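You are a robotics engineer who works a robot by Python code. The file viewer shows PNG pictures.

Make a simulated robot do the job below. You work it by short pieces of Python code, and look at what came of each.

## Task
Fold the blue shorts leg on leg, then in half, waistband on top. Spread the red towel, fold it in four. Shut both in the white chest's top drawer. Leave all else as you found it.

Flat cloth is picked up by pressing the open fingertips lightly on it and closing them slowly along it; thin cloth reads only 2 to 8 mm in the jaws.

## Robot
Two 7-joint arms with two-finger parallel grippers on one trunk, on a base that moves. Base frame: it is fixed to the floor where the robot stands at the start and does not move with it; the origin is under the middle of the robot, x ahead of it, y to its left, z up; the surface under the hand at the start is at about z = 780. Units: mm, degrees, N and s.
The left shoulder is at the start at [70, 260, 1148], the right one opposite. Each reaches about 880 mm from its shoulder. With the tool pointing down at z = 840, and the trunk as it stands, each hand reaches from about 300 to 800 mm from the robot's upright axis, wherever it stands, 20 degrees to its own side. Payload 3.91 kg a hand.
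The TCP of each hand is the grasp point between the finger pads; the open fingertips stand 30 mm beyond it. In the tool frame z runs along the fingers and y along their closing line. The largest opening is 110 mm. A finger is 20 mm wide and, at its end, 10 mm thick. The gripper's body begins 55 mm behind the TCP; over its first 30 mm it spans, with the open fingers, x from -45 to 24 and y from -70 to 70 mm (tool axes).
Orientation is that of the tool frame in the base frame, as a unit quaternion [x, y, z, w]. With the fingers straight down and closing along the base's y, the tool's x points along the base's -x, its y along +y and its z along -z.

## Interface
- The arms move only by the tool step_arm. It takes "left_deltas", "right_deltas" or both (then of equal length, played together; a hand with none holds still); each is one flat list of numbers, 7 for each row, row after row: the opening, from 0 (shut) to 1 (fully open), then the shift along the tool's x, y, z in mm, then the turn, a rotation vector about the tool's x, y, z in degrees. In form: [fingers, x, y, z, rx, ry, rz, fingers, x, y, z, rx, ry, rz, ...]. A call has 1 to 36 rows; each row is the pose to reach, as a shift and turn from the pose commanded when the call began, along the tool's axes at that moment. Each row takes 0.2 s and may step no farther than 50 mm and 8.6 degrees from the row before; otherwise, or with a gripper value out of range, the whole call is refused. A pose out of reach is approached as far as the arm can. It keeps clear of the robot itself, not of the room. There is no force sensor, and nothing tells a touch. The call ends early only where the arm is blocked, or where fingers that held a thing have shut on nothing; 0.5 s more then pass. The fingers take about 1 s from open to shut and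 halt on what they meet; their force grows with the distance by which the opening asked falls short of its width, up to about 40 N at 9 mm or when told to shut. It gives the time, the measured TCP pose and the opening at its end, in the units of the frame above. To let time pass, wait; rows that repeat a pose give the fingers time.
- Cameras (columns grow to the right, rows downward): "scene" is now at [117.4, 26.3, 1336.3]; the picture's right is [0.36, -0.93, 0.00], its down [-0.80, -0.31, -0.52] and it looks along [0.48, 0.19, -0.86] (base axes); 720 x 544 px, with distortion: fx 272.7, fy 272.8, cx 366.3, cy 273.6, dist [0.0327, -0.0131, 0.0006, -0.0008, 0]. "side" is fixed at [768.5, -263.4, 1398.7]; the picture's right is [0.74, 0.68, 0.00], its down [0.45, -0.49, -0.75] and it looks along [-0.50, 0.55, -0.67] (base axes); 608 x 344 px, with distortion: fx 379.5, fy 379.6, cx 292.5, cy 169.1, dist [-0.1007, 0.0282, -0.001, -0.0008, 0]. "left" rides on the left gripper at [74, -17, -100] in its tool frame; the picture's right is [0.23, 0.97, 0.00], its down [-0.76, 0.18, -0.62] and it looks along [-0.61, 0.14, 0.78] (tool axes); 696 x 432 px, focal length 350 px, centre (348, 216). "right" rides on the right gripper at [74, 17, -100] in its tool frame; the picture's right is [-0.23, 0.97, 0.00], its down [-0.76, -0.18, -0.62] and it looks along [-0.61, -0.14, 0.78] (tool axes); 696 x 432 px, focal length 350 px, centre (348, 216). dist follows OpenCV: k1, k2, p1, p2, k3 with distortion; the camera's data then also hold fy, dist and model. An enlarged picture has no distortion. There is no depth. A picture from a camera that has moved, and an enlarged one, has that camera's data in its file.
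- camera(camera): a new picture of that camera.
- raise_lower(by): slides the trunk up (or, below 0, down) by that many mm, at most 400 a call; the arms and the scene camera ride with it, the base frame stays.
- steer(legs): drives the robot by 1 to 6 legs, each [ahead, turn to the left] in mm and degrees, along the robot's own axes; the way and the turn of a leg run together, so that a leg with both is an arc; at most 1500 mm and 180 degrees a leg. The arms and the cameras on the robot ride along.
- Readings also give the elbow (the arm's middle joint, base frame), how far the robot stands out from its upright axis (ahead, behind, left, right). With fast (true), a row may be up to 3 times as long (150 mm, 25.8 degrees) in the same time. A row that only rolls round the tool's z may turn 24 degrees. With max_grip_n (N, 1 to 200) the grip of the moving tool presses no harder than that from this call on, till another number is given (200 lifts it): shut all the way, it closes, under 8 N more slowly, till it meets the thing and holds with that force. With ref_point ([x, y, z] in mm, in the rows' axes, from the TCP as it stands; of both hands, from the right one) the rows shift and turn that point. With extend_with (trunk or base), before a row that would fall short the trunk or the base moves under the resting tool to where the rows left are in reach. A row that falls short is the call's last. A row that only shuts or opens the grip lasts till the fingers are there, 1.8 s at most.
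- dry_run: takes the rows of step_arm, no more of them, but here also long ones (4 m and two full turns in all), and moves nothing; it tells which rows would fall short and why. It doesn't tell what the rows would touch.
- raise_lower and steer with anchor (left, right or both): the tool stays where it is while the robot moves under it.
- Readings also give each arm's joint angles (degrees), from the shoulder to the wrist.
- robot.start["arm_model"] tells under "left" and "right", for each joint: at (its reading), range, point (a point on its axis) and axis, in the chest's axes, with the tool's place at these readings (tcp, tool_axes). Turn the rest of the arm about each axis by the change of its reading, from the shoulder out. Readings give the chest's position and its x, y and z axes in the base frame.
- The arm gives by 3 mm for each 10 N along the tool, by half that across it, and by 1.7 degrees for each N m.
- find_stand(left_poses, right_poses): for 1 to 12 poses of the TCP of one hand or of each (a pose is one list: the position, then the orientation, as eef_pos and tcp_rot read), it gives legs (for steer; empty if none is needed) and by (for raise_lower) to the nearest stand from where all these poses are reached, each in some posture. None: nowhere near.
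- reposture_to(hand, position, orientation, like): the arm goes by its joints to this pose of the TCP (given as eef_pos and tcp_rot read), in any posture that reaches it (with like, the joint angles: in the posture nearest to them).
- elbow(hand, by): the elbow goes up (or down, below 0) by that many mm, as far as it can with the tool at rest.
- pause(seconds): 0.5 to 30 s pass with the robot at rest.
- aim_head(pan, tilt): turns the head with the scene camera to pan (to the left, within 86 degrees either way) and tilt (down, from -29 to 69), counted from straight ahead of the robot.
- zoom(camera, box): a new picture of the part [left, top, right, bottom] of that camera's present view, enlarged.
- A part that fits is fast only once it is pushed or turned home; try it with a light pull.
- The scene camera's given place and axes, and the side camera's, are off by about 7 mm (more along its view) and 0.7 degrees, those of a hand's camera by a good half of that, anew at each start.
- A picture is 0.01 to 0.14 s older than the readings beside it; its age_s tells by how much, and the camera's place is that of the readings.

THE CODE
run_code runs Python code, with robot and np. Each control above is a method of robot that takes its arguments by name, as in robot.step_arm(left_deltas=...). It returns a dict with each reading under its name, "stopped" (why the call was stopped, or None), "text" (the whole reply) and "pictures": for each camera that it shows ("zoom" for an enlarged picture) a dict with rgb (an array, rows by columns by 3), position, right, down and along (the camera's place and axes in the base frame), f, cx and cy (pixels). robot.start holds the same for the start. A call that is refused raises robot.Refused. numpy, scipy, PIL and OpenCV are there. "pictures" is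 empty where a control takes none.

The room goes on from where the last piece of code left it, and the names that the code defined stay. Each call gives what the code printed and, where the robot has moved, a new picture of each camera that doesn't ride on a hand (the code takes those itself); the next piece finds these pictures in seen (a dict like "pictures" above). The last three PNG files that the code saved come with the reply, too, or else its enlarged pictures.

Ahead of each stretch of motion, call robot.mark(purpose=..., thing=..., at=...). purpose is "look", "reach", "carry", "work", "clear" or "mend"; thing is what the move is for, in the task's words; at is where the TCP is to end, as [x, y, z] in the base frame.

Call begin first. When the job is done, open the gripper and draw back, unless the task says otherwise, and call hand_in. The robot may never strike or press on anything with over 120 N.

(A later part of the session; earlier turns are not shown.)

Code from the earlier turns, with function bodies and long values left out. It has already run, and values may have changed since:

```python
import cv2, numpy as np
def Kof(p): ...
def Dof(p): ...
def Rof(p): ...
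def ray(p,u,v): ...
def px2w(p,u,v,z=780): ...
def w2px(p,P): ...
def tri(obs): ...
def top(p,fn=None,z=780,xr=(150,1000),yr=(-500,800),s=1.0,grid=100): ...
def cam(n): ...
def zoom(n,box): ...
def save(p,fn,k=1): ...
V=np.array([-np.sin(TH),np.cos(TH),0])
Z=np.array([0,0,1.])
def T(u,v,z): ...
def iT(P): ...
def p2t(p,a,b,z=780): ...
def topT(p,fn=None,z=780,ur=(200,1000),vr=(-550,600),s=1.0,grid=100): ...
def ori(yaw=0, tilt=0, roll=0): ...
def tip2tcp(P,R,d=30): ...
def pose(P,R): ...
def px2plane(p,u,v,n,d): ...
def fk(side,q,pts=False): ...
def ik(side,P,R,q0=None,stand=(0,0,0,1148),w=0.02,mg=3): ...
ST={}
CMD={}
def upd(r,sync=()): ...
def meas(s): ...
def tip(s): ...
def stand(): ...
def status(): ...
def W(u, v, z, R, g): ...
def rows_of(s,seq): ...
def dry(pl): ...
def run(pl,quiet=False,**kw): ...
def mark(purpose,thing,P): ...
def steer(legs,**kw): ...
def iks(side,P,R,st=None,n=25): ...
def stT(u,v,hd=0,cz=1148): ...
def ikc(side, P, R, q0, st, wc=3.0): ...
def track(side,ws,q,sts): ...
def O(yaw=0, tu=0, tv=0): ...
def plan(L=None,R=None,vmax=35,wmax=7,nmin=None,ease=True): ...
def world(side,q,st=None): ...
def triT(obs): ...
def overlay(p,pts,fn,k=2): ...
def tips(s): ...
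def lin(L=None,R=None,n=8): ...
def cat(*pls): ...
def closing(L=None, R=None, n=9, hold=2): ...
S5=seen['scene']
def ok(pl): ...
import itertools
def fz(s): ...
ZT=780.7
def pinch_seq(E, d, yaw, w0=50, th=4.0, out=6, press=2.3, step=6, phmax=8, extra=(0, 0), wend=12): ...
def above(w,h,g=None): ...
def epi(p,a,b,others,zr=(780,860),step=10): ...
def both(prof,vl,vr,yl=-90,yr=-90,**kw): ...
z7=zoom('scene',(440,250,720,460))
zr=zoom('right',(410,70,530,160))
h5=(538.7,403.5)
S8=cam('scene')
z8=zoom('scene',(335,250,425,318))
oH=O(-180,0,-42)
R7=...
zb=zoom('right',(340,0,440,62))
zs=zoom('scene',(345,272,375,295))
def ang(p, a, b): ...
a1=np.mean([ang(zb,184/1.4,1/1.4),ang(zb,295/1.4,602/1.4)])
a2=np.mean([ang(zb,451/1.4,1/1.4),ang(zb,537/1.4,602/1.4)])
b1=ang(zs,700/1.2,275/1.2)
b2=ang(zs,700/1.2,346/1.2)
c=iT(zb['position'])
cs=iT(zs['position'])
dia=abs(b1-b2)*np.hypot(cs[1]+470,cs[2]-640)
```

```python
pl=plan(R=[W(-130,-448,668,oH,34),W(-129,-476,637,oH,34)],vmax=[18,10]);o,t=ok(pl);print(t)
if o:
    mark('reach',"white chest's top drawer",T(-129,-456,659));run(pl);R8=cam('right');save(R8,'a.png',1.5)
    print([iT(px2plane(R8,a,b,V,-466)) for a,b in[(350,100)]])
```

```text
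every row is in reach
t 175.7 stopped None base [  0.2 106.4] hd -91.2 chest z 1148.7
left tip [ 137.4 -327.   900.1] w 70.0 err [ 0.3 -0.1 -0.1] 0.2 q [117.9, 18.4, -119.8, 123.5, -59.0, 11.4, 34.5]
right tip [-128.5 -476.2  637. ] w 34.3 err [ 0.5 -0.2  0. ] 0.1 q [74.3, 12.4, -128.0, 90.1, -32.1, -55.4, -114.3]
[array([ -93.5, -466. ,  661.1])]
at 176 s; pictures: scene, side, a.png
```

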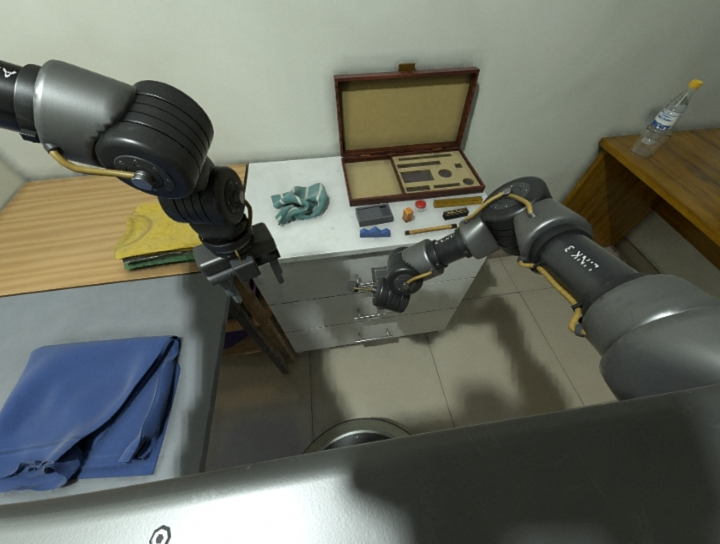

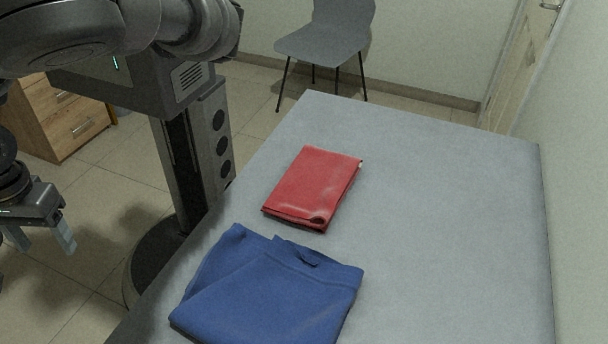

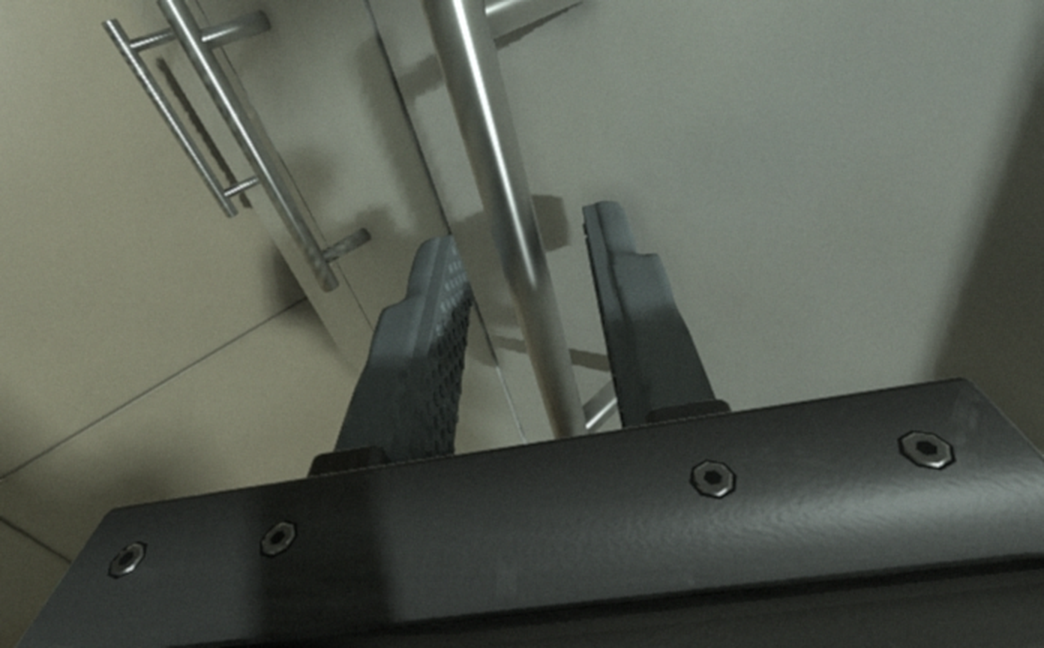

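```python
mark('work',"white chest's top drawer",T(-129,-336,659))
run(closing(R=W(-129,-476,637,oH,0),n=3,hold=1))
pl=plan(R=[W(-129,-452,637,oH,0),W(-129,-356,637,oH,0)],vmax=[7,18]);o,t=ok(pl);print(t)
if o: run(pl);save(cam('right'),'a.png',1.2)
```

```text
t 176.8 stopped None base [  0.2 106.4] hd -91.2 chest z 1148.7
left tip [ 137.5 -326.9  900.1] w 70.0 err [ 0.4 -0.  -0.1] 0.2 q [117.9, 18.4, -119.8, 123.5, -59.0, 11.4, 34.5]
right tip [-128.4 -476.6  637.2] w 11.5 err [ 0.6 -0.6  0.2] 0.1 q [74.3, 12.5, -128.0, 90.0, -32.1, -55.2, -114.3]
every row is in reach
t 179.3 stopped None base [  0.2 106.4] hd -91.2 chest z 1148.8
left tip [ 137.8 -327.6  899.7] w 70.0 err [ 0.7 -0.8 -0.5] 0.2 q [117.9, 18.4, -119.9, 123.5, -59.0, 11.4, 34.5]
right tip [-127.9 -360.1  637.6] w 11.5 err [ 1.2 -4.   0.4] 0.5 q [62.2, 17.3, -116.1, 107.1, -54.2, -77.4, -101.9]
at 179 s; pictures: scene, side, a.png
```

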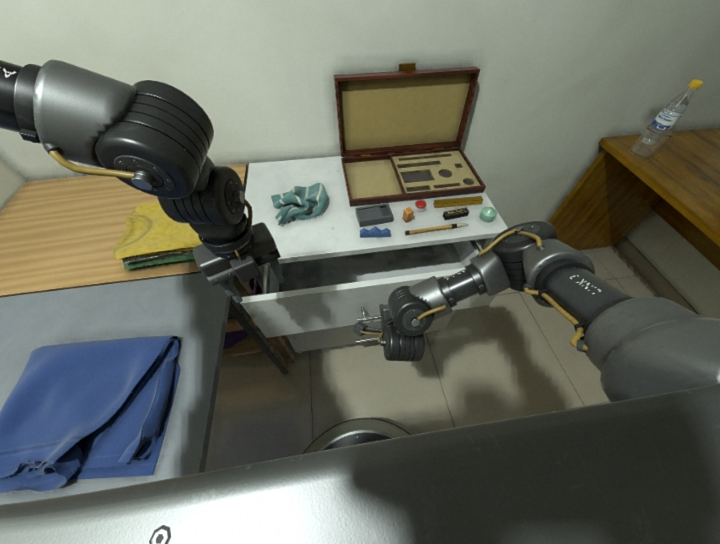

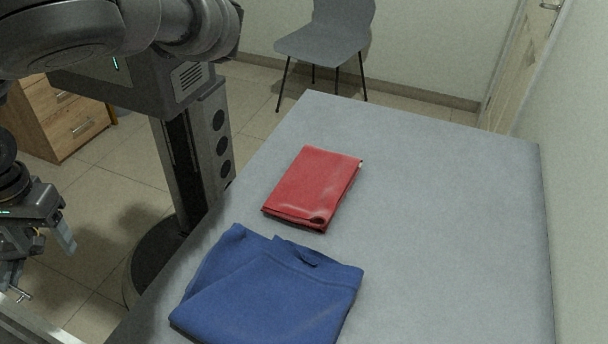

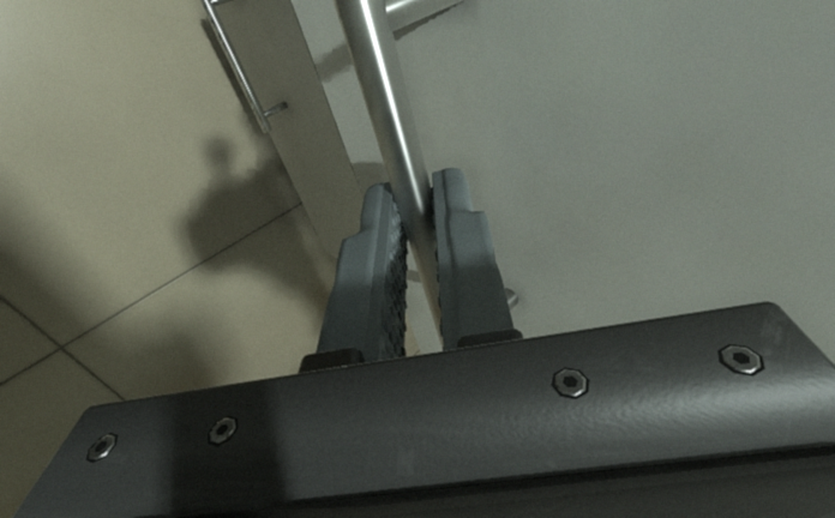

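```python
mark('work',"white chest's top drawer",T(-128,-165,659))
pl=plan(R=[W(-128,-246,637.3,oH,0)],vmax=20);o,t=ok(pl);print(t)
if o:
    run(pl);save(zoom('scene',(200,220,560,420)),'a.png',1.5)
```

```text
every row is in reach
t 181.1 stopped None base [  0.2 106.4] hd -91.2 chest z 1149.1
left tip [ 137.7 -327.5  899.7] w 70.0 err [ 0.5 -0.6 -0.5] 0.2 q [117.9, 18.4, -119.9, 123.5, -59.0, 11.4, 34.5]
right tip [-127.6 -250.2  637.7] w 11.5 err [ 0.6 -4.1  0.3] 0.5 q [36.6, 24.3, -95.5, 118.8, -60.5, -99.3, -115.6]
at 181 s; pictures: scene, side, a.png
```

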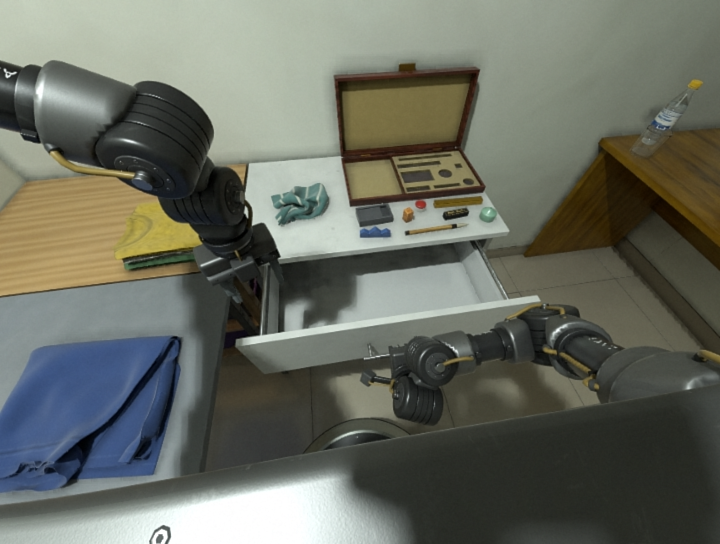

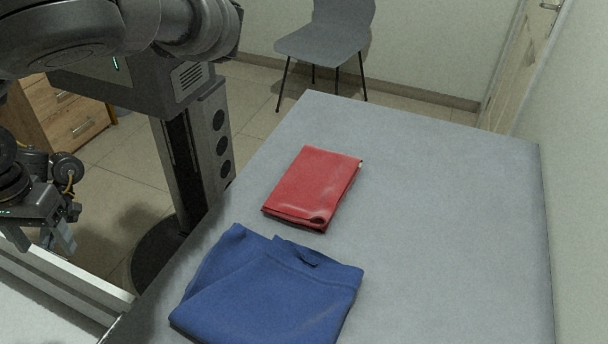

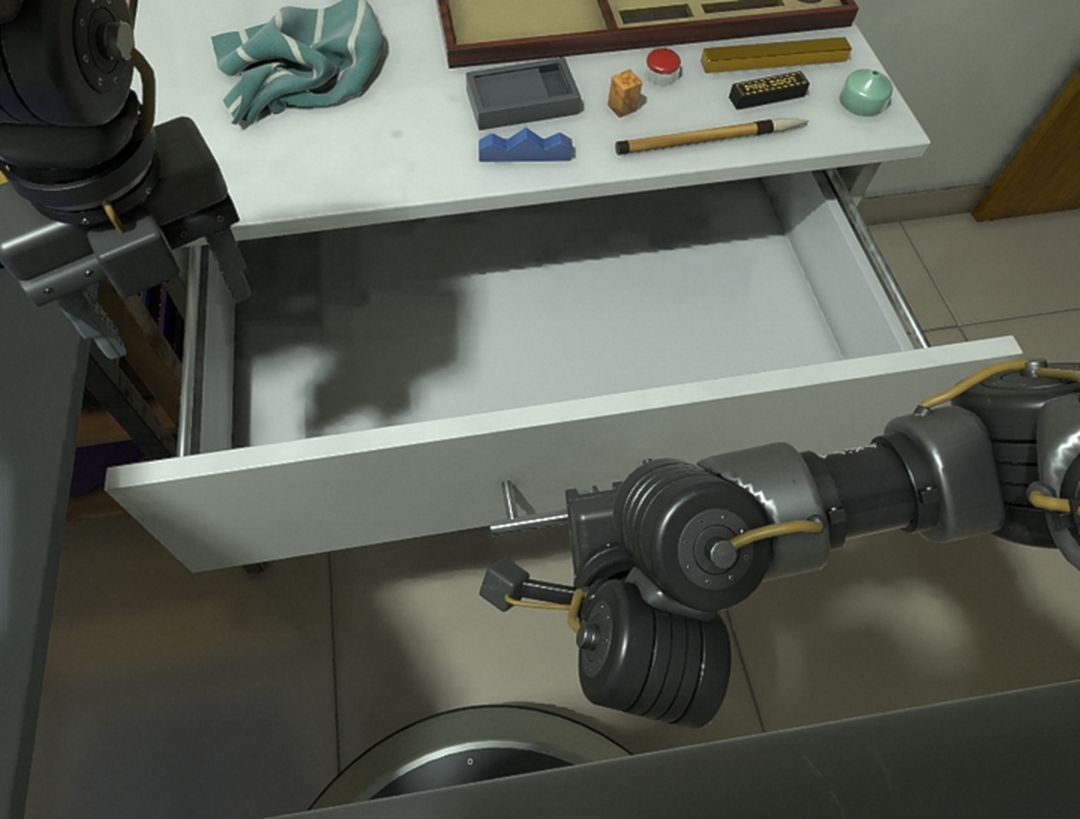

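```python
for vv in(-228,-210,-194,-180,-166):
    pl=lin(R=W(-127.5,vv,637.5,oH,0),n=2);o,t=ok(pl)
    if not o: print(t);break
    run(pl,quiet=True);e=iT(meas('right')[0]-CMD['right'][0]);print(vv,e,ST['right_gripper_width'],ST['right_joint angles'],iT(ST['right_elbow']))
    if e[1]<-7: break
save(zoom('scene',(200,220,560,430)),'a.png',1.5)
```

```text
-228 [ 0.1 -4.   0.1] 11.5 [34.2, 24.5, -95.6, 120.2, -59.7, -102.2, -116.6] [-392.9 -152.2  852. ]
-210 [ 0.2 -3.5  0.1] 11.5 [32.2, 24.5, -96.3, 121.5, -59.2, -105.0, -116.7] [-393.4 -141.5  845. ]
-194 [ 0.3 -4.   0.1] 11.5 [30.5, 24.4, -97.0, 122.4, -58.8, -107.4, -116.6] [-392.3 -132.3  839. ]
-180 [ 0.4 -4.1  0.2] 11.5 [29.1, 24.3, -97.9, 123.1, -58.7, -109.4, -116.3] [-391.6 -124.1  835. ]
-166 [ 0.4 -4.   0.2] 11.5 [27.7, 24.0, -98.8, 123.7, -58.5, -111.6, -115.8] [-389.9 -116.2  830. ]
at 185 s; pictures: scene, side, a.png
```

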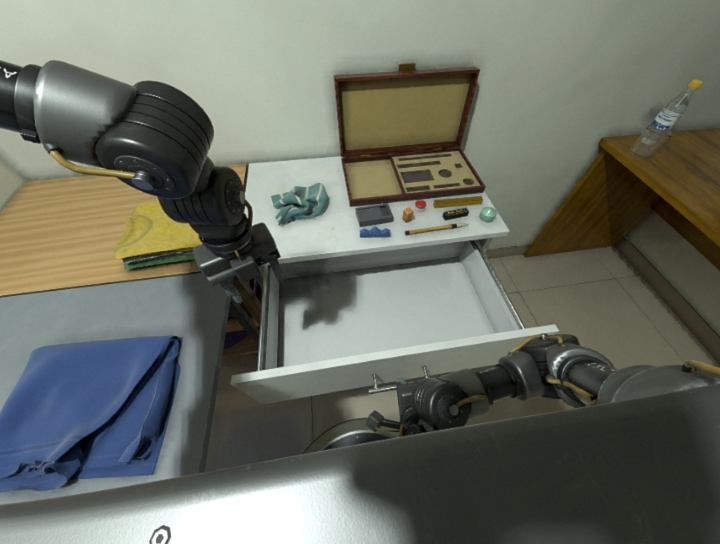

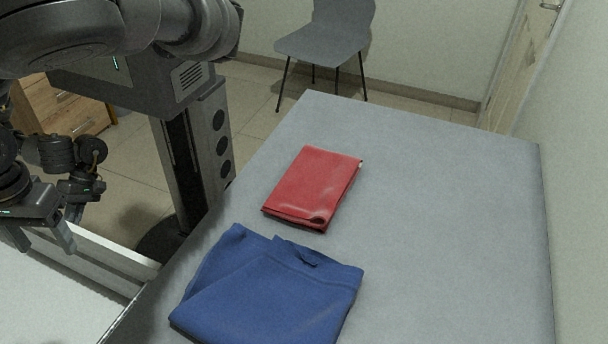

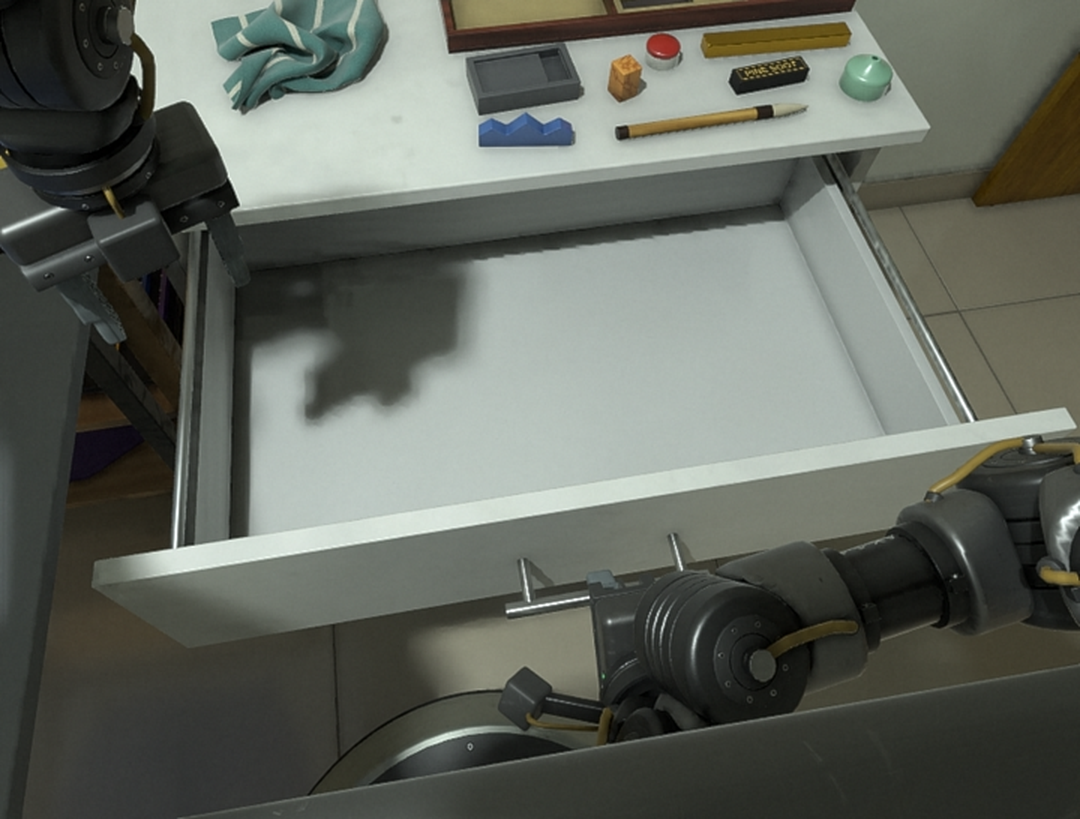

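```python
upd(ST.copy(),());CMD['right']=meas('right');pr=tip('right')
Lw=[W(137,-327,900,O(-247.7,0,0),70),W(150,-320,900,O(-248,0,0),70),W(190,-300,900,O(-249,0,0),70),W(235,-280,895,O(-250,0,0),70),W(255,-272,890,O(-250,0,0),70)]
Rw=[W(-127,-170,637.5,oH,34),W(-127,-151,664,O(-180,0,-37),34),W(-140,-150,740,O(-185,0,-24),45),W(-200,-260,850,O(-220,0,-8),65),W(-262,-440,895,O(-253,0,0),74)]
pl=plan(L=Lw,R=Rw,vmax=[20,15,28,40,40],wmax=8,nmin=[3,1,1,1,1]);o,t=ok(pl);print(len(pl['right']),t)
```

```text
21 right hand would fall short: row 9, 10, 11, 12, 13, 14, 15, 16, 17, 18, 19, 20, 21 (row 9: joint 4 at its end (1 is at the shoulder); short by 21.0 mm and 4.0 degrees; another posture of the arm reaches the last pose; with extend_with the robot looks for a place from which the rows are in reach)
at 185 s; pictures: scene, side
```

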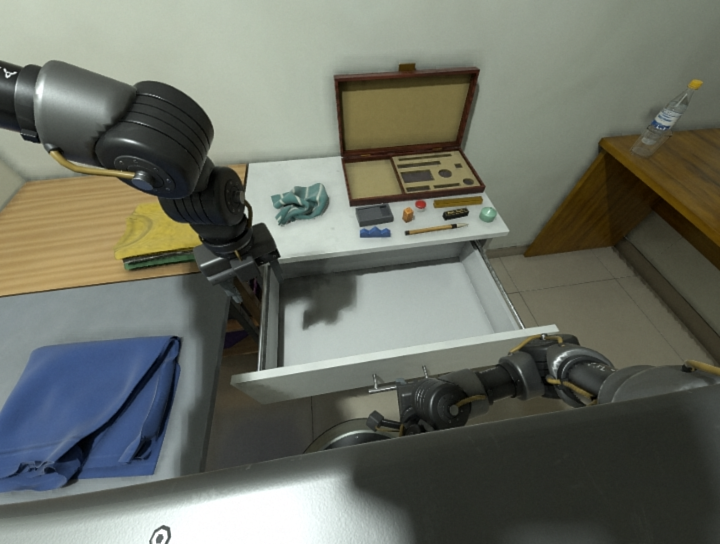

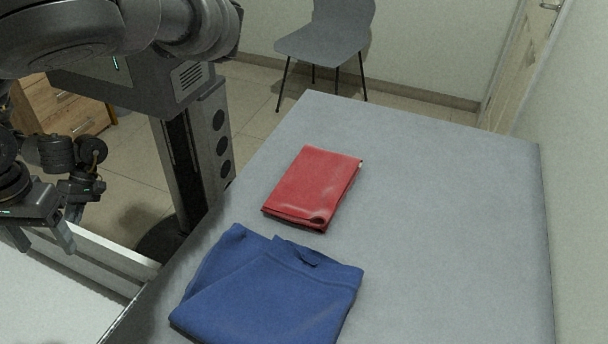

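```python
for uu,l1,l2 in((-120,20,2),(-90,20,2),(-60,18,0),(-40,15,-5)):
    Rw=[W(-127,-170,637.5,oH,32),W(-127,-153,662,O(-180,0,-35),32),W(uu,-160,720,O(-181,0,-l1),32),W(uu,-185,785,O(-186,0,-l2),40),W(-160,-310,850,O(-220,0,0),60),W(-262,-440,895,O(-253,0,0),74)]
    Lw2=[Lw[0],Lw[0],Lw[1],Lw[2],Lw[3],Lw[4]]
    pl=plan(L=Lw2,R=Rw,vmax=[20,15,28,30,40,40],wmax=8,nmin=[3,1,1,1,1,1]);o,t=ok(pl);print(uu,len(pl['right']),t[:200])
    if o: break
if o:
    mark('clear',"white chest's top drawer",T(-262,-440,925));run(pl)
    S9=cam('scene');z9=zoom('scene',(200,220,580,430));save(z9,'a.png',1.5)
```

```text
-120 22 right hand would fall short: row 9, 10, 11, 12, 13, 14, 15, 16, 17, 18, 19, 20, 21, 22 (row 9: joint 3, 4, 7 at its end (1 is at the shoulder); short by 25.0 mm and 7.0 degrees; another posture of the
-90 22 right hand would fall short: row 9, 10, 11, 12, 13, 14, 15, 16, 17, 18, 19, 20, 21, 22 (row 9: joint 3, 7 at its end (1 is at the shoulder); short by 25.0 mm and 6.0 degrees; another posture of the ar
-60 23 right hand would fall short: row 8, 9, 10, 11, 12, 13, 14, 15, 16, 17, 18, 19, 20, 21, 22, 23 (row 8: joint 7 at its end (1 is at the shoulder); short by 5.0 mm and 1.0 degrees; another posture of the
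-40 26 right hand would fall short: row 9, 10, 11, 12, 13, 14, 15, 16, 17, 18, 19, 20, 21, 22, 23, 24, 25, 26 (row 9: joint 7 at its end (1 is at the shoulder); short by 9.0 mm and 1.0 degrees; another postu
at 185 s; pictures: scene, side
```

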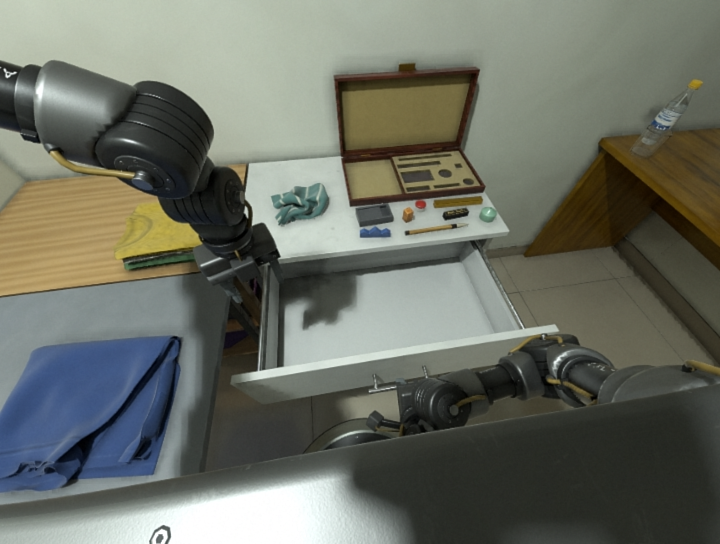

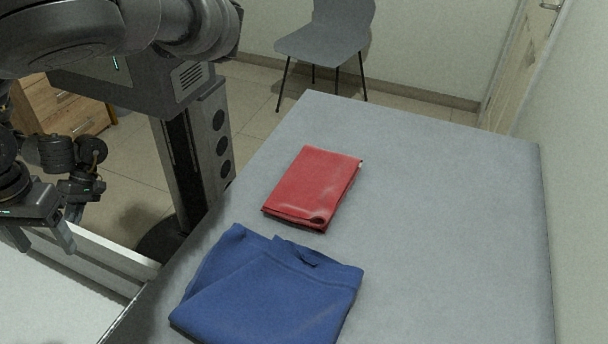

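```python
pl=plan(R=[W(-127,-170,637.5,oH,32),W(-127,-154,659,O(-180,0,-40),32)],vmax=[20,12],nmin=[3,1]);o,t=ok(pl);print(t)
if o:
    mark('clear',"white chest's top drawer",T(-127,-135,812));run(pl)
    r=robot.raise_lower(by=130);upd(r,('left','right'));status()
    Rw=[W(-135,-280,792,O(-180,0,-41),40),W(-150,-390,815,O(-184,0,-38),50),W(-200,-420,865,O(-215,0,-18),62),W(-262,-440,895,O(-253,0,0),74)]
    Lw=[W(150,-320,1010,O(-248,0,0),70),W(190,-300,970,O(-249,0,0),70),W(235,-280,920,O(-250,0,0),70),W(255,-272,890,O(-250,0,0),70)]
    pl=plan(L=Lw,R=Rw,vmax=40,wmax=8);o,t=ok(pl);print(len(pl['right']),t)
```

```text
every row is in reach
t 186.6 stopped None base [  0.2 106.4] hd -91.2 chest z 1149.1
left tip [ 137.6 -326.8  900.2] w 70.0 err [0.4 0.1 0. ] 0.2 q [117.9, 18.4, -119.9, 123.5, -59.0, 11.4, 34.5]
right tip [-127.2 -150.5  659.2] w 31.8 err [-0.4  3.3  0.3] 0.6 q [23.8, 26.3, -94.5, 130.2, -53.2, -112.5, -126.0]
t 188.8 stopped None base [  0.2 106.4] hd -91.2 chest z 1277.9
left tip [ 137.6 -327.1 1029.3] w 70.0 err [0. 0. 0.] 0.0 q [117.9, 18.4, -119.8, 123.5, -59.0, 11.5, 34.5]
right tip [-127.2 -150.3  788.4] w 31.8 err [0. 0. 0.] 0.0 q [24.3, 26.3, -95.3, 130.3, -52.5, -112.6, -126.1]
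20 right hand would fall short: row 10, 11, 12, 13, 14, 15, 16, 17, 18, 19, 20 (row 10: joint 5, 7 at its end (1 is at the shoulder); short by 5.0 mm and 2.0 degrees; another posture of the arm reaches the last pose; with extend_with the robot looks for a place from which the rows are in reach)
at 189 s; pictures: scene, side
```

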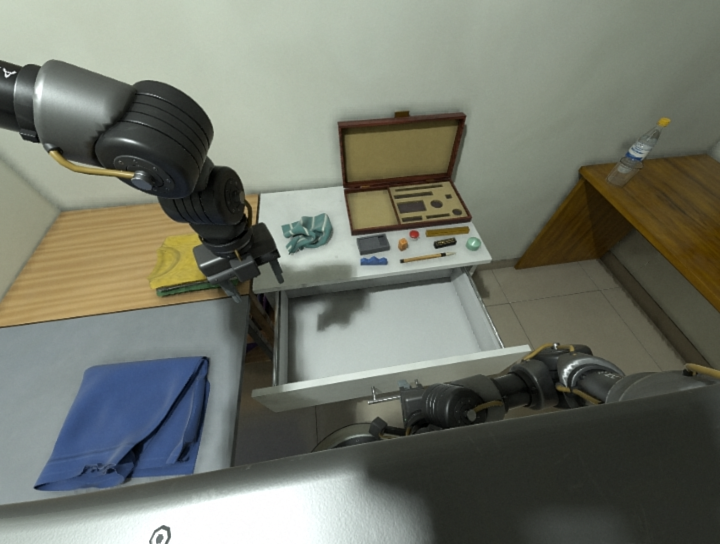

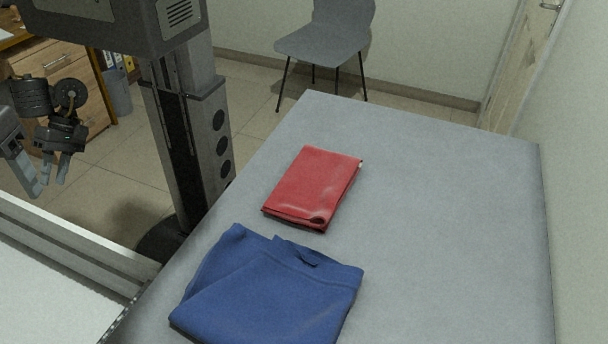

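```python
found=None
for (u2,v2,z2,l2),(u3,v3,z3,y3,l3) in itertools.product([(-135,-440,800,41),(-135,-460,830,42),(-110,-400,790,41),(-200,-430,810,41)],[(-180,-465,850,-185,20),(-200,-470,870,-200,22),(-160,-450,830,-180,15)]):
    Rw=[W(-130,-290,789,O(-180,0,-41),40),W(u2,v2,z2,O(-180,0,-l2),50),W(u3,v3,z3,O(y3,0,-l3),62),W(-262,-440,895,O(-253,0,0),74)]
    pl=plan(L=Lw,R=Rw,vmax=40,wmax=8);o,t=ok(pl);print((u2,v2,u3),len(pl['right']),'OK' if o else t[t.find('('):][:70])
    if o: found=pl;break
```

```text
(-135, -440, -180) 26 OK
at 189 s; pictures: scene, side
```

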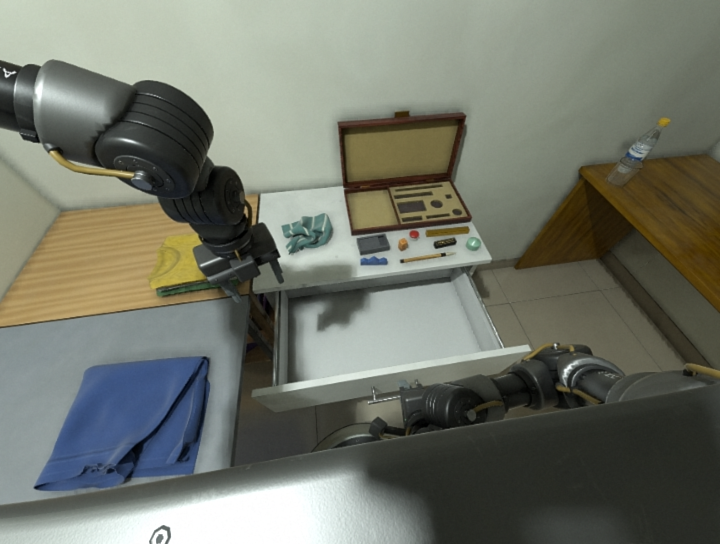

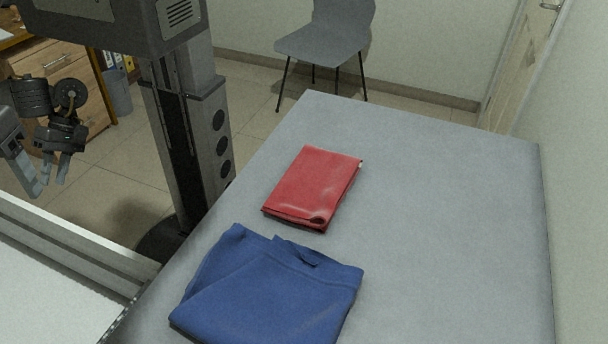

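```python
mark('reach','blue shorts',T(-262,-440,925));run(found)
S9=cam('scene');R9=cam('right');L9=cam('left');save(R9,'a.png',1.3);save(S9,'b.png',1.8)
mark('reach','blue shorts',T(445,-325,925))
r=steer([[0,70]])
R10=cam('right');L10=cam('left');S10=cam('scene');topT(S10,'c.png',z=795,ur=(250,700),vr=(-450,350),s=1.5,grid=50)
```

```text
t 194.5 stopped None base [  0.2 106.4] hd -91.2 chest z 1279.9
left tip [ 255.2 -271.8  890.6] w 70.0 err [0.2 0.2 0.6] 0.1 q [96.6, 37.0, -125.3, 130.8, -61.9, -15.6, 19.5]
right tip [-260.6 -440.9  896.3] w 72.8 err [ 1.5 -0.9  1.3] 0.3 q [90.0, 29.6, -109.0, 88.6, -71.1, 0.3, -49.2]
t 198.0 stopped None base [  0.9 106.3] hd -23.0 chest z 1279.8
left tip [447.3 203.7 891.2] w 70.0 err [0. 0. 0.] 0.0 q [96.7, 37.1, -125.3, 130.9, -61.9, -15.6, 19.4]
right tip [ 414.  -338.5  895.7] w 72.8 err [0. 0. 0.] 0.0 q [89.9, 29.7, -109.0, 88.8, -71.1, 0.1, -49.2]
at 198 s; pictures: scene, side, a.png, b.png, c.png
```

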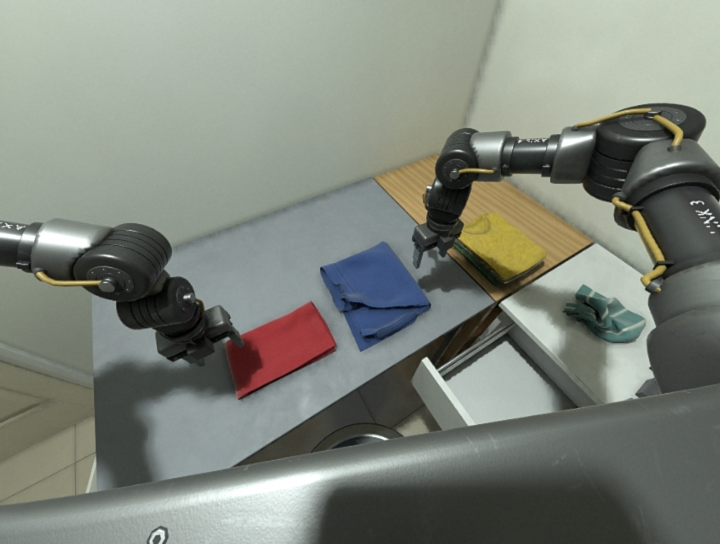

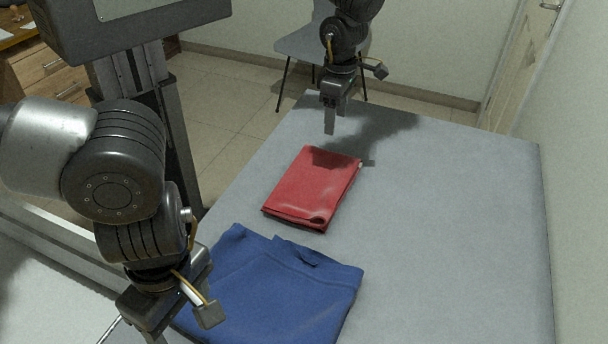

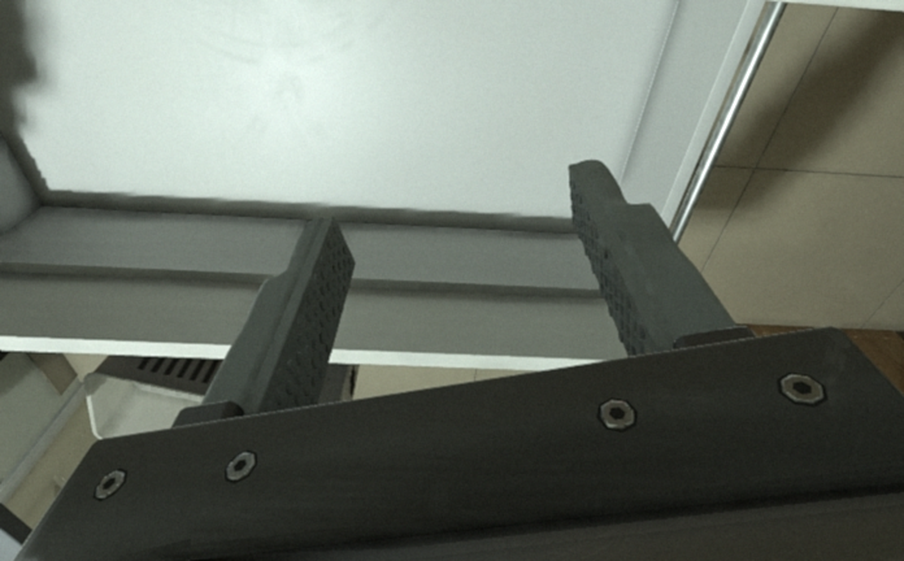

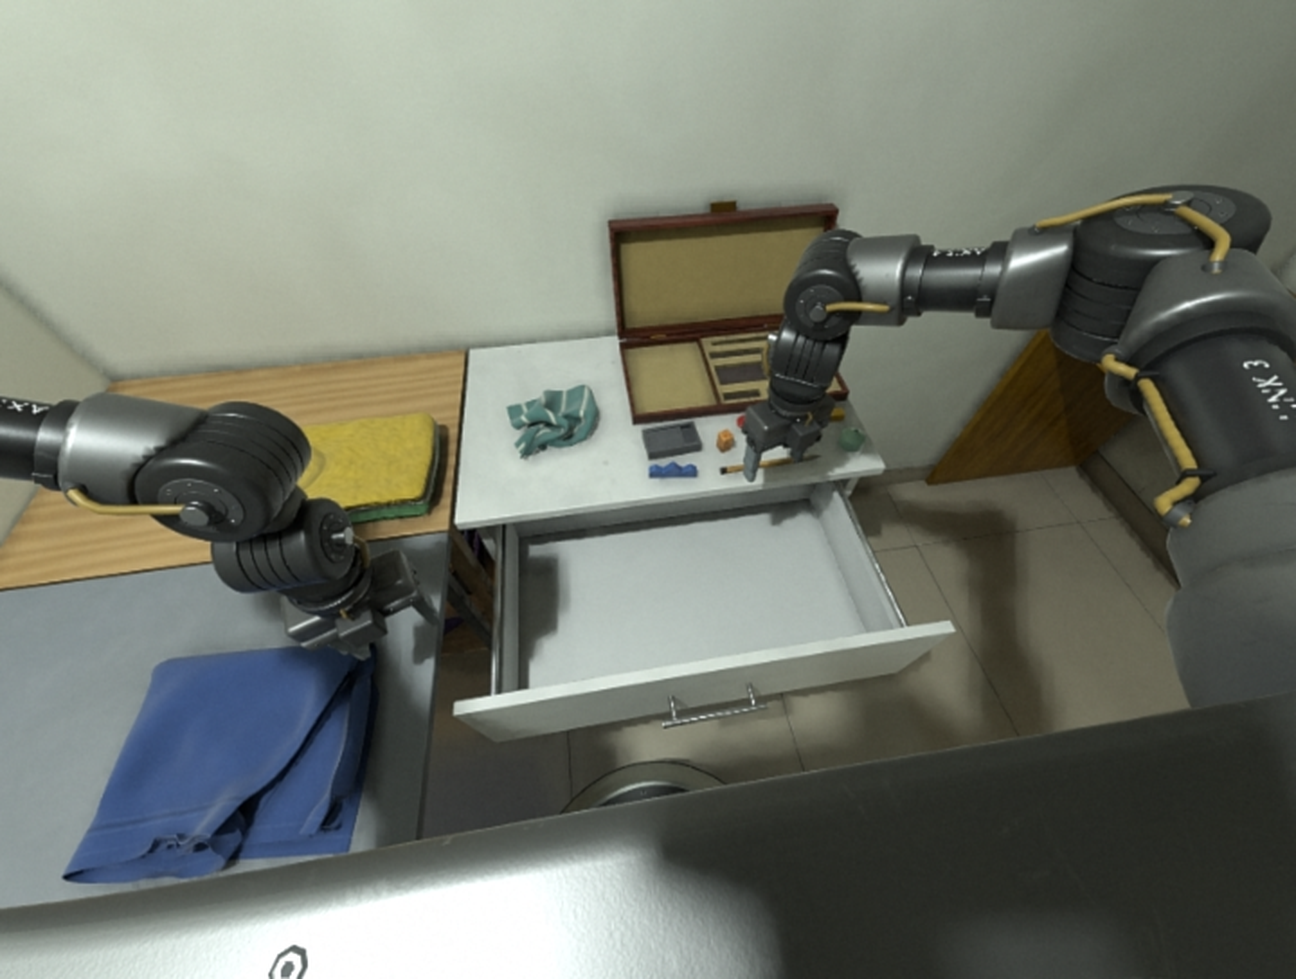

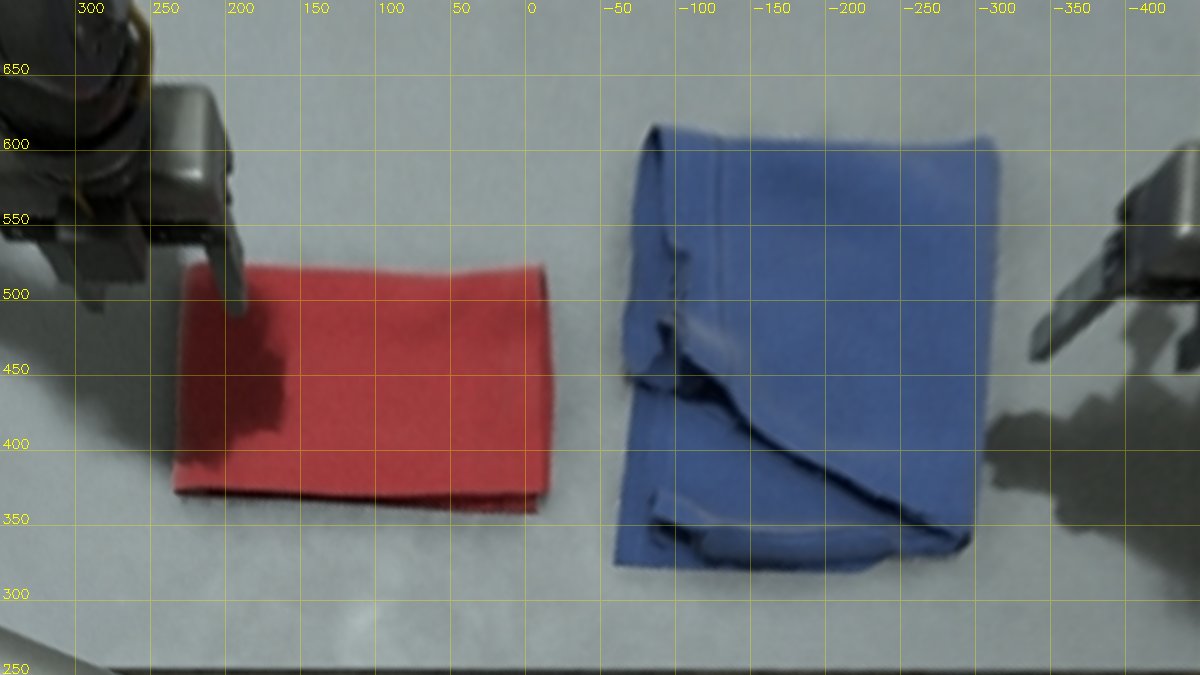

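```python
for zz in(530,545,560,575):
    print(zz,'R9 front-left',p2t(R9,40/1.3,206/1.3,zz),'front',p2t(R9,570/1.3,232/1.3,zz),'right wall',p2t(R9,678/1.3,2/1.3,zz),'| S9 back-right',p2t(S9,812/1.8,497/1.8,zz),'S9 right',p2t(S9,866/1.8,630/1.8,zz),'left',p2t(S9,520/1.8,680/1.8,zz))
print('inner front wall top',[iT(px2plane(R9,450/1.3,287/1.3,V,vv)) for vv in(-216,-222)],'panel top',[iT(px2plane(R9,450/1.3,354/1.3,V,vv)) for vv in(-216,-222)])
sl=pinch_seq((447,224),(0,-1),-182,w0=70,th=15,out=8,phmax=18,wend=24)
sr=pinch_seq((475,-318),(0.06,1),-184,w0=70,th=13,out=8,phmax=18,wend=22)
pl=plan(L=[above(sl[0],55)],R=[above(sr[0],55)],vmax=25);o,t=ok(pl);print(t)
if o:
    mark('reach','blue shorts',above(sr[0],55)[0]);run(pl)
    L10=cam('left');R10=cam('right');topT(L10,'a.png',z=794,ur=(340,520),vr=(110,300),s=4,grid=25);topT(R10,'b.png',z=794,ur=(310,540),vr=(-390,-200),s=4,grid=25)
```

```text
530 R9 front-left [ 228.7 -205.9  530. ] front [-430.7 -211.8  530. ] right wall [-473.6 -469.8  530. ] | S9 back-right [-467.  -600.3  530. ] S9 right [-463.7 -282.3  530. ] left [ 202.1 -296.2  530. ]
545 R9 front-left [ 214.  -215.3  545. ] front [-425.4 -221.   545. ] right wall [-467.  -471.2  545. ] | S9 back-right [-459.8 -591.   545. ] S9 right [-456.5 -278.1  545. ] left [ 198.7 -291.8  545. ]
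560 R9 front-left [ 199.4 -224.6  560. ] front [-420.1 -230.2  560. ] right wall [-460.4 -472.6  560. ] | S9 back-right [-452.5 -581.8  560. ] S9 right [-449.4 -273.9  560. ] left [ 195.3 -287.4  560. ]
575 R9 front-left [ 184.8 -234.   575. ] front [-414.8 -239.4  575. ] right wall [-453.8 -474.   575. ] | S9 back-right [-445.3 -572.5  575. ] S9 right [-442.2 -269.7  575. ] left [ 191.9 -283.   575. ]
inner front wall top [array([-275.5, -216. ,  659.3]), array([-275.1, -222. ,  666.7])] panel top [array([-275.4, -216. ,  752.7]), array([-275. , -222. ,  758.2])]
every row is in reach
t 199.4 stopped None base [  0.9 106.3] hd -23.0 chest z 1279.8
left tip [447.4 197.7 840.6] w 70.0 err [ 0.5  0.6 -0.2] 0.2 q [86.0, 46.5, -123.7, 126.7, -49.0, -24.3, 0.9]
right tip [ 476.7 -290.7  840. ] w 70.0 err [0.2 0.4 0.1] 0.3 q [82.3, 19.6, -108.4, 66.6, -63.3, 9.7, -59.9]
at 199 s; pictures: scene, side, a.png, b.png
```

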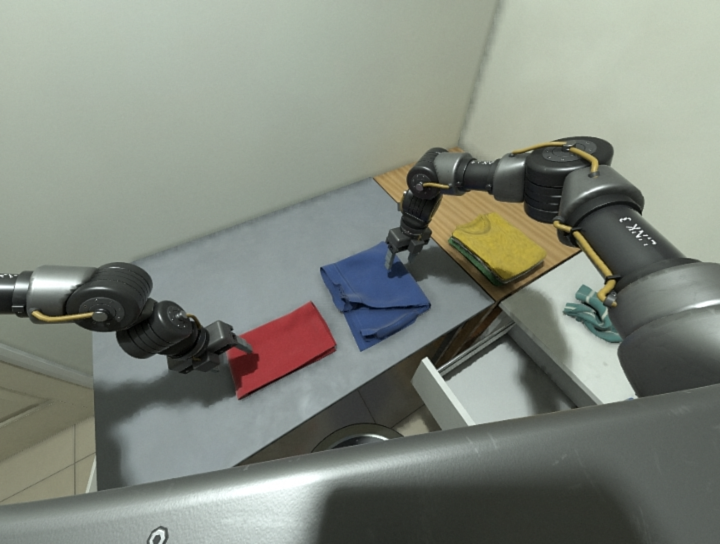

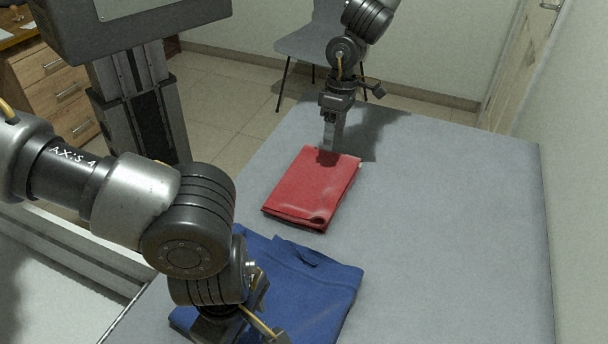

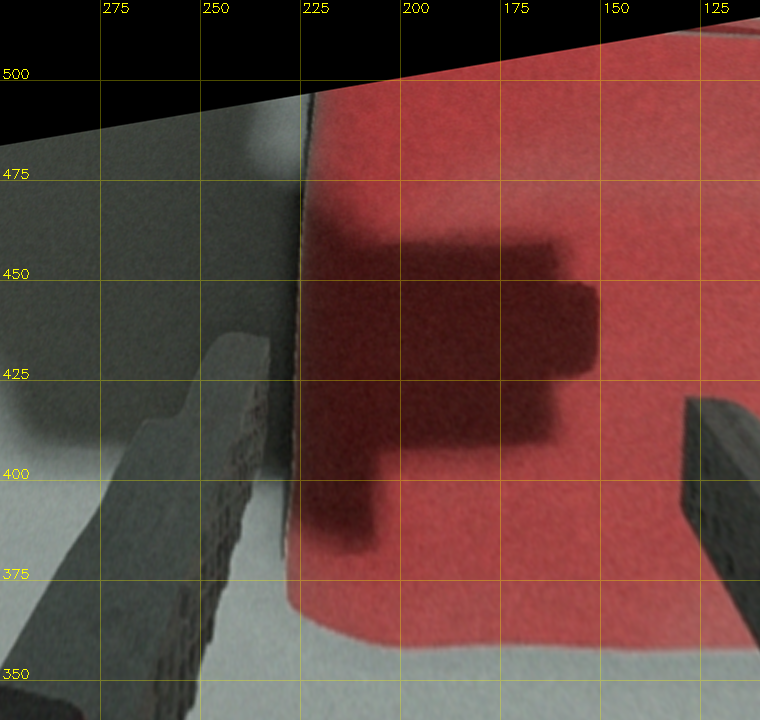

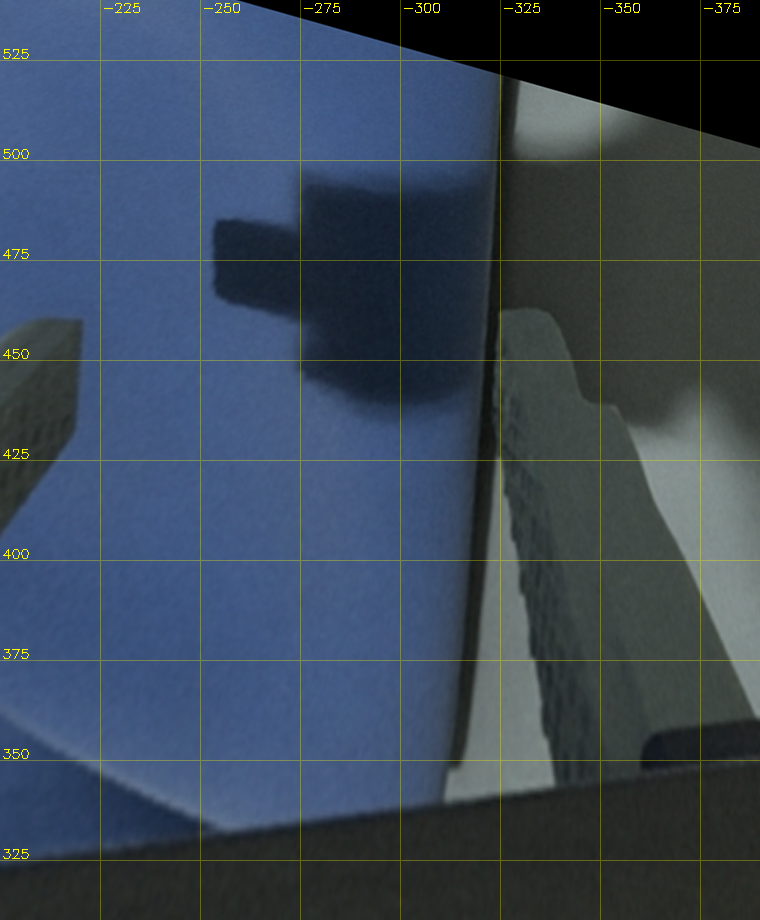

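```python
def pinch2(E,d,yaw,w0,th,out=7,press=2.3,step=7,phmax=16,wend=20):
    E=np.array(E,float);d=np.array(d,float);d/=np.linalg.norm(d);inner=E+d*(w0-out);seq=[]
    for w in [w0]+list(np.arange(w0-step,0,-step))+[0,0]:
        we=max(w,wend);ph=min(phmax,np.degrees(np.arcsin(th/(we+8))));h=(we/2+4)*np.sin(np.radians(ph))
        c=inner-d*we/2;zc=max(ZT+h,ZT+th-h)-press
        seq.append(W(c[0],c[1],zc,O(yaw,ph*d[0],ph*d[1]),w))
    return seq
sl=pinch2((447,225.5),(-0.03,-1),-182,68,14)
sr=pinch2((475,-322.5),(0.07,1),-184,68,12.5)
pl=plan(L=[above(sl[0],20),sl[0]],R=[above(sr[0],20),sr[0]],vmax=[18,7]);o,t=ok(pl);print(t)
if o:
    mark('reach','blue shorts',sr[0][0]);run(pl);print(fz('left'),fz('right'))
    save(cam('left'),'a.png',1.2);save(cam('right'),'b.png',1.2)
```

```text
every row is in reach
t 201.1 stopped None base [  0.9 106.3] hd -23.0 chest z 1280.9
left tip [446.  198.7 788.3] w 70.0 err [-0.2  0.1  2.9] 0.2 q [78.6, 44.8, -124.8, 119.1, -42.6, -26.2, -6.3]
right tip [ 477.2 -295.5  787.5] w 69.6 err [0.3 0.2 2.9] 0.2 q [77.0, 16.6, -110.9, 57.8, -58.6, 10.4, -64.5]
[array([447.4, 236. , 781.4]), array([444.6, 161.3, 795.2])] [array([ 479.8, -258.3,  793.6]), array([ 474.6, -332.7,  781.4])]
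at 202 s; pictures: scene, side, a.png, b.png
```

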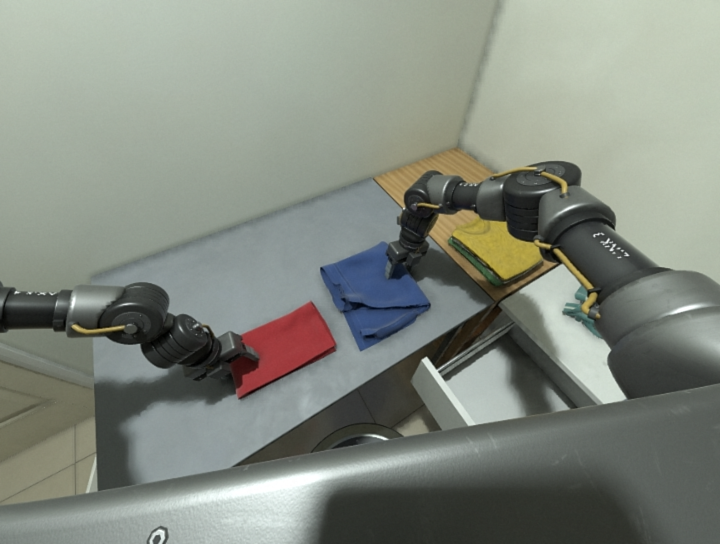

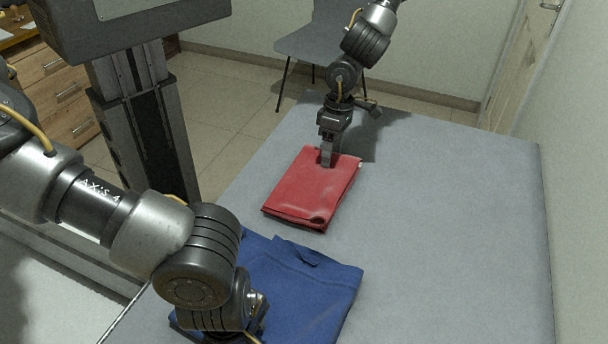

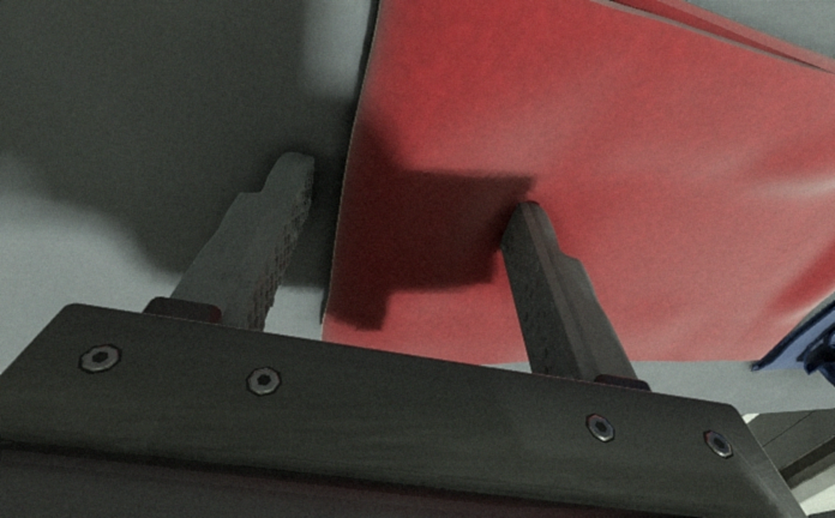

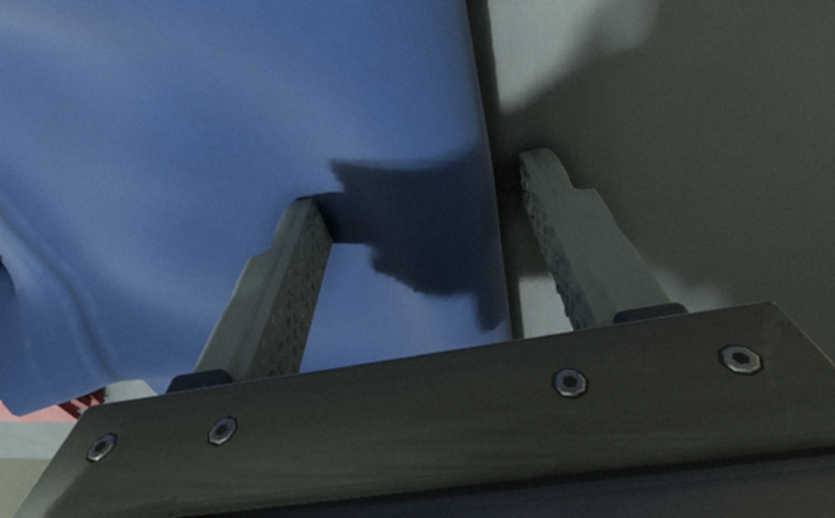

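```python
sr=pinch2((475,-322.5),(0.07,1),-184,68,11.2)
mark('work','blue shorts',sr[-1][0]);run({'left':sl[1:],'right':sr[1:]});print(fz('left'),fz('right'))
save(cam('left'),'a.png',1.2);save(cam('right'),'b.png',1.2);save(zoom('scene',(200,220,460,410)),'c.png',1.5)
```

```text
t 205.3 stopped None base [  0.9 106.3] hd -23.0 chest z 1280.6
left tip [445.  174.2 791.2] w 12.9 err [-0.5 -0.2  2.6] 0.3 q [76.5, 46.3, -122.6, 118.9, -37.1, -25.7, -10.8]
right tip [ 478.5 -272.2  789.4] w 15.0 err [-0.2 -0.8  3.6] 0.4 q [75.6, 17.7, -108.2, 57.8, -56.9, 14.7, -65.3]
[array([445.3, 183.3, 788.6]), array([444.6, 165.2, 793.9])] [array([ 479.2, -262.2,  792.4]), array([ 477.8, -282.3,  786.5])]
at 205 s; pictures: scene, side, a.png, b.png, c.png
```

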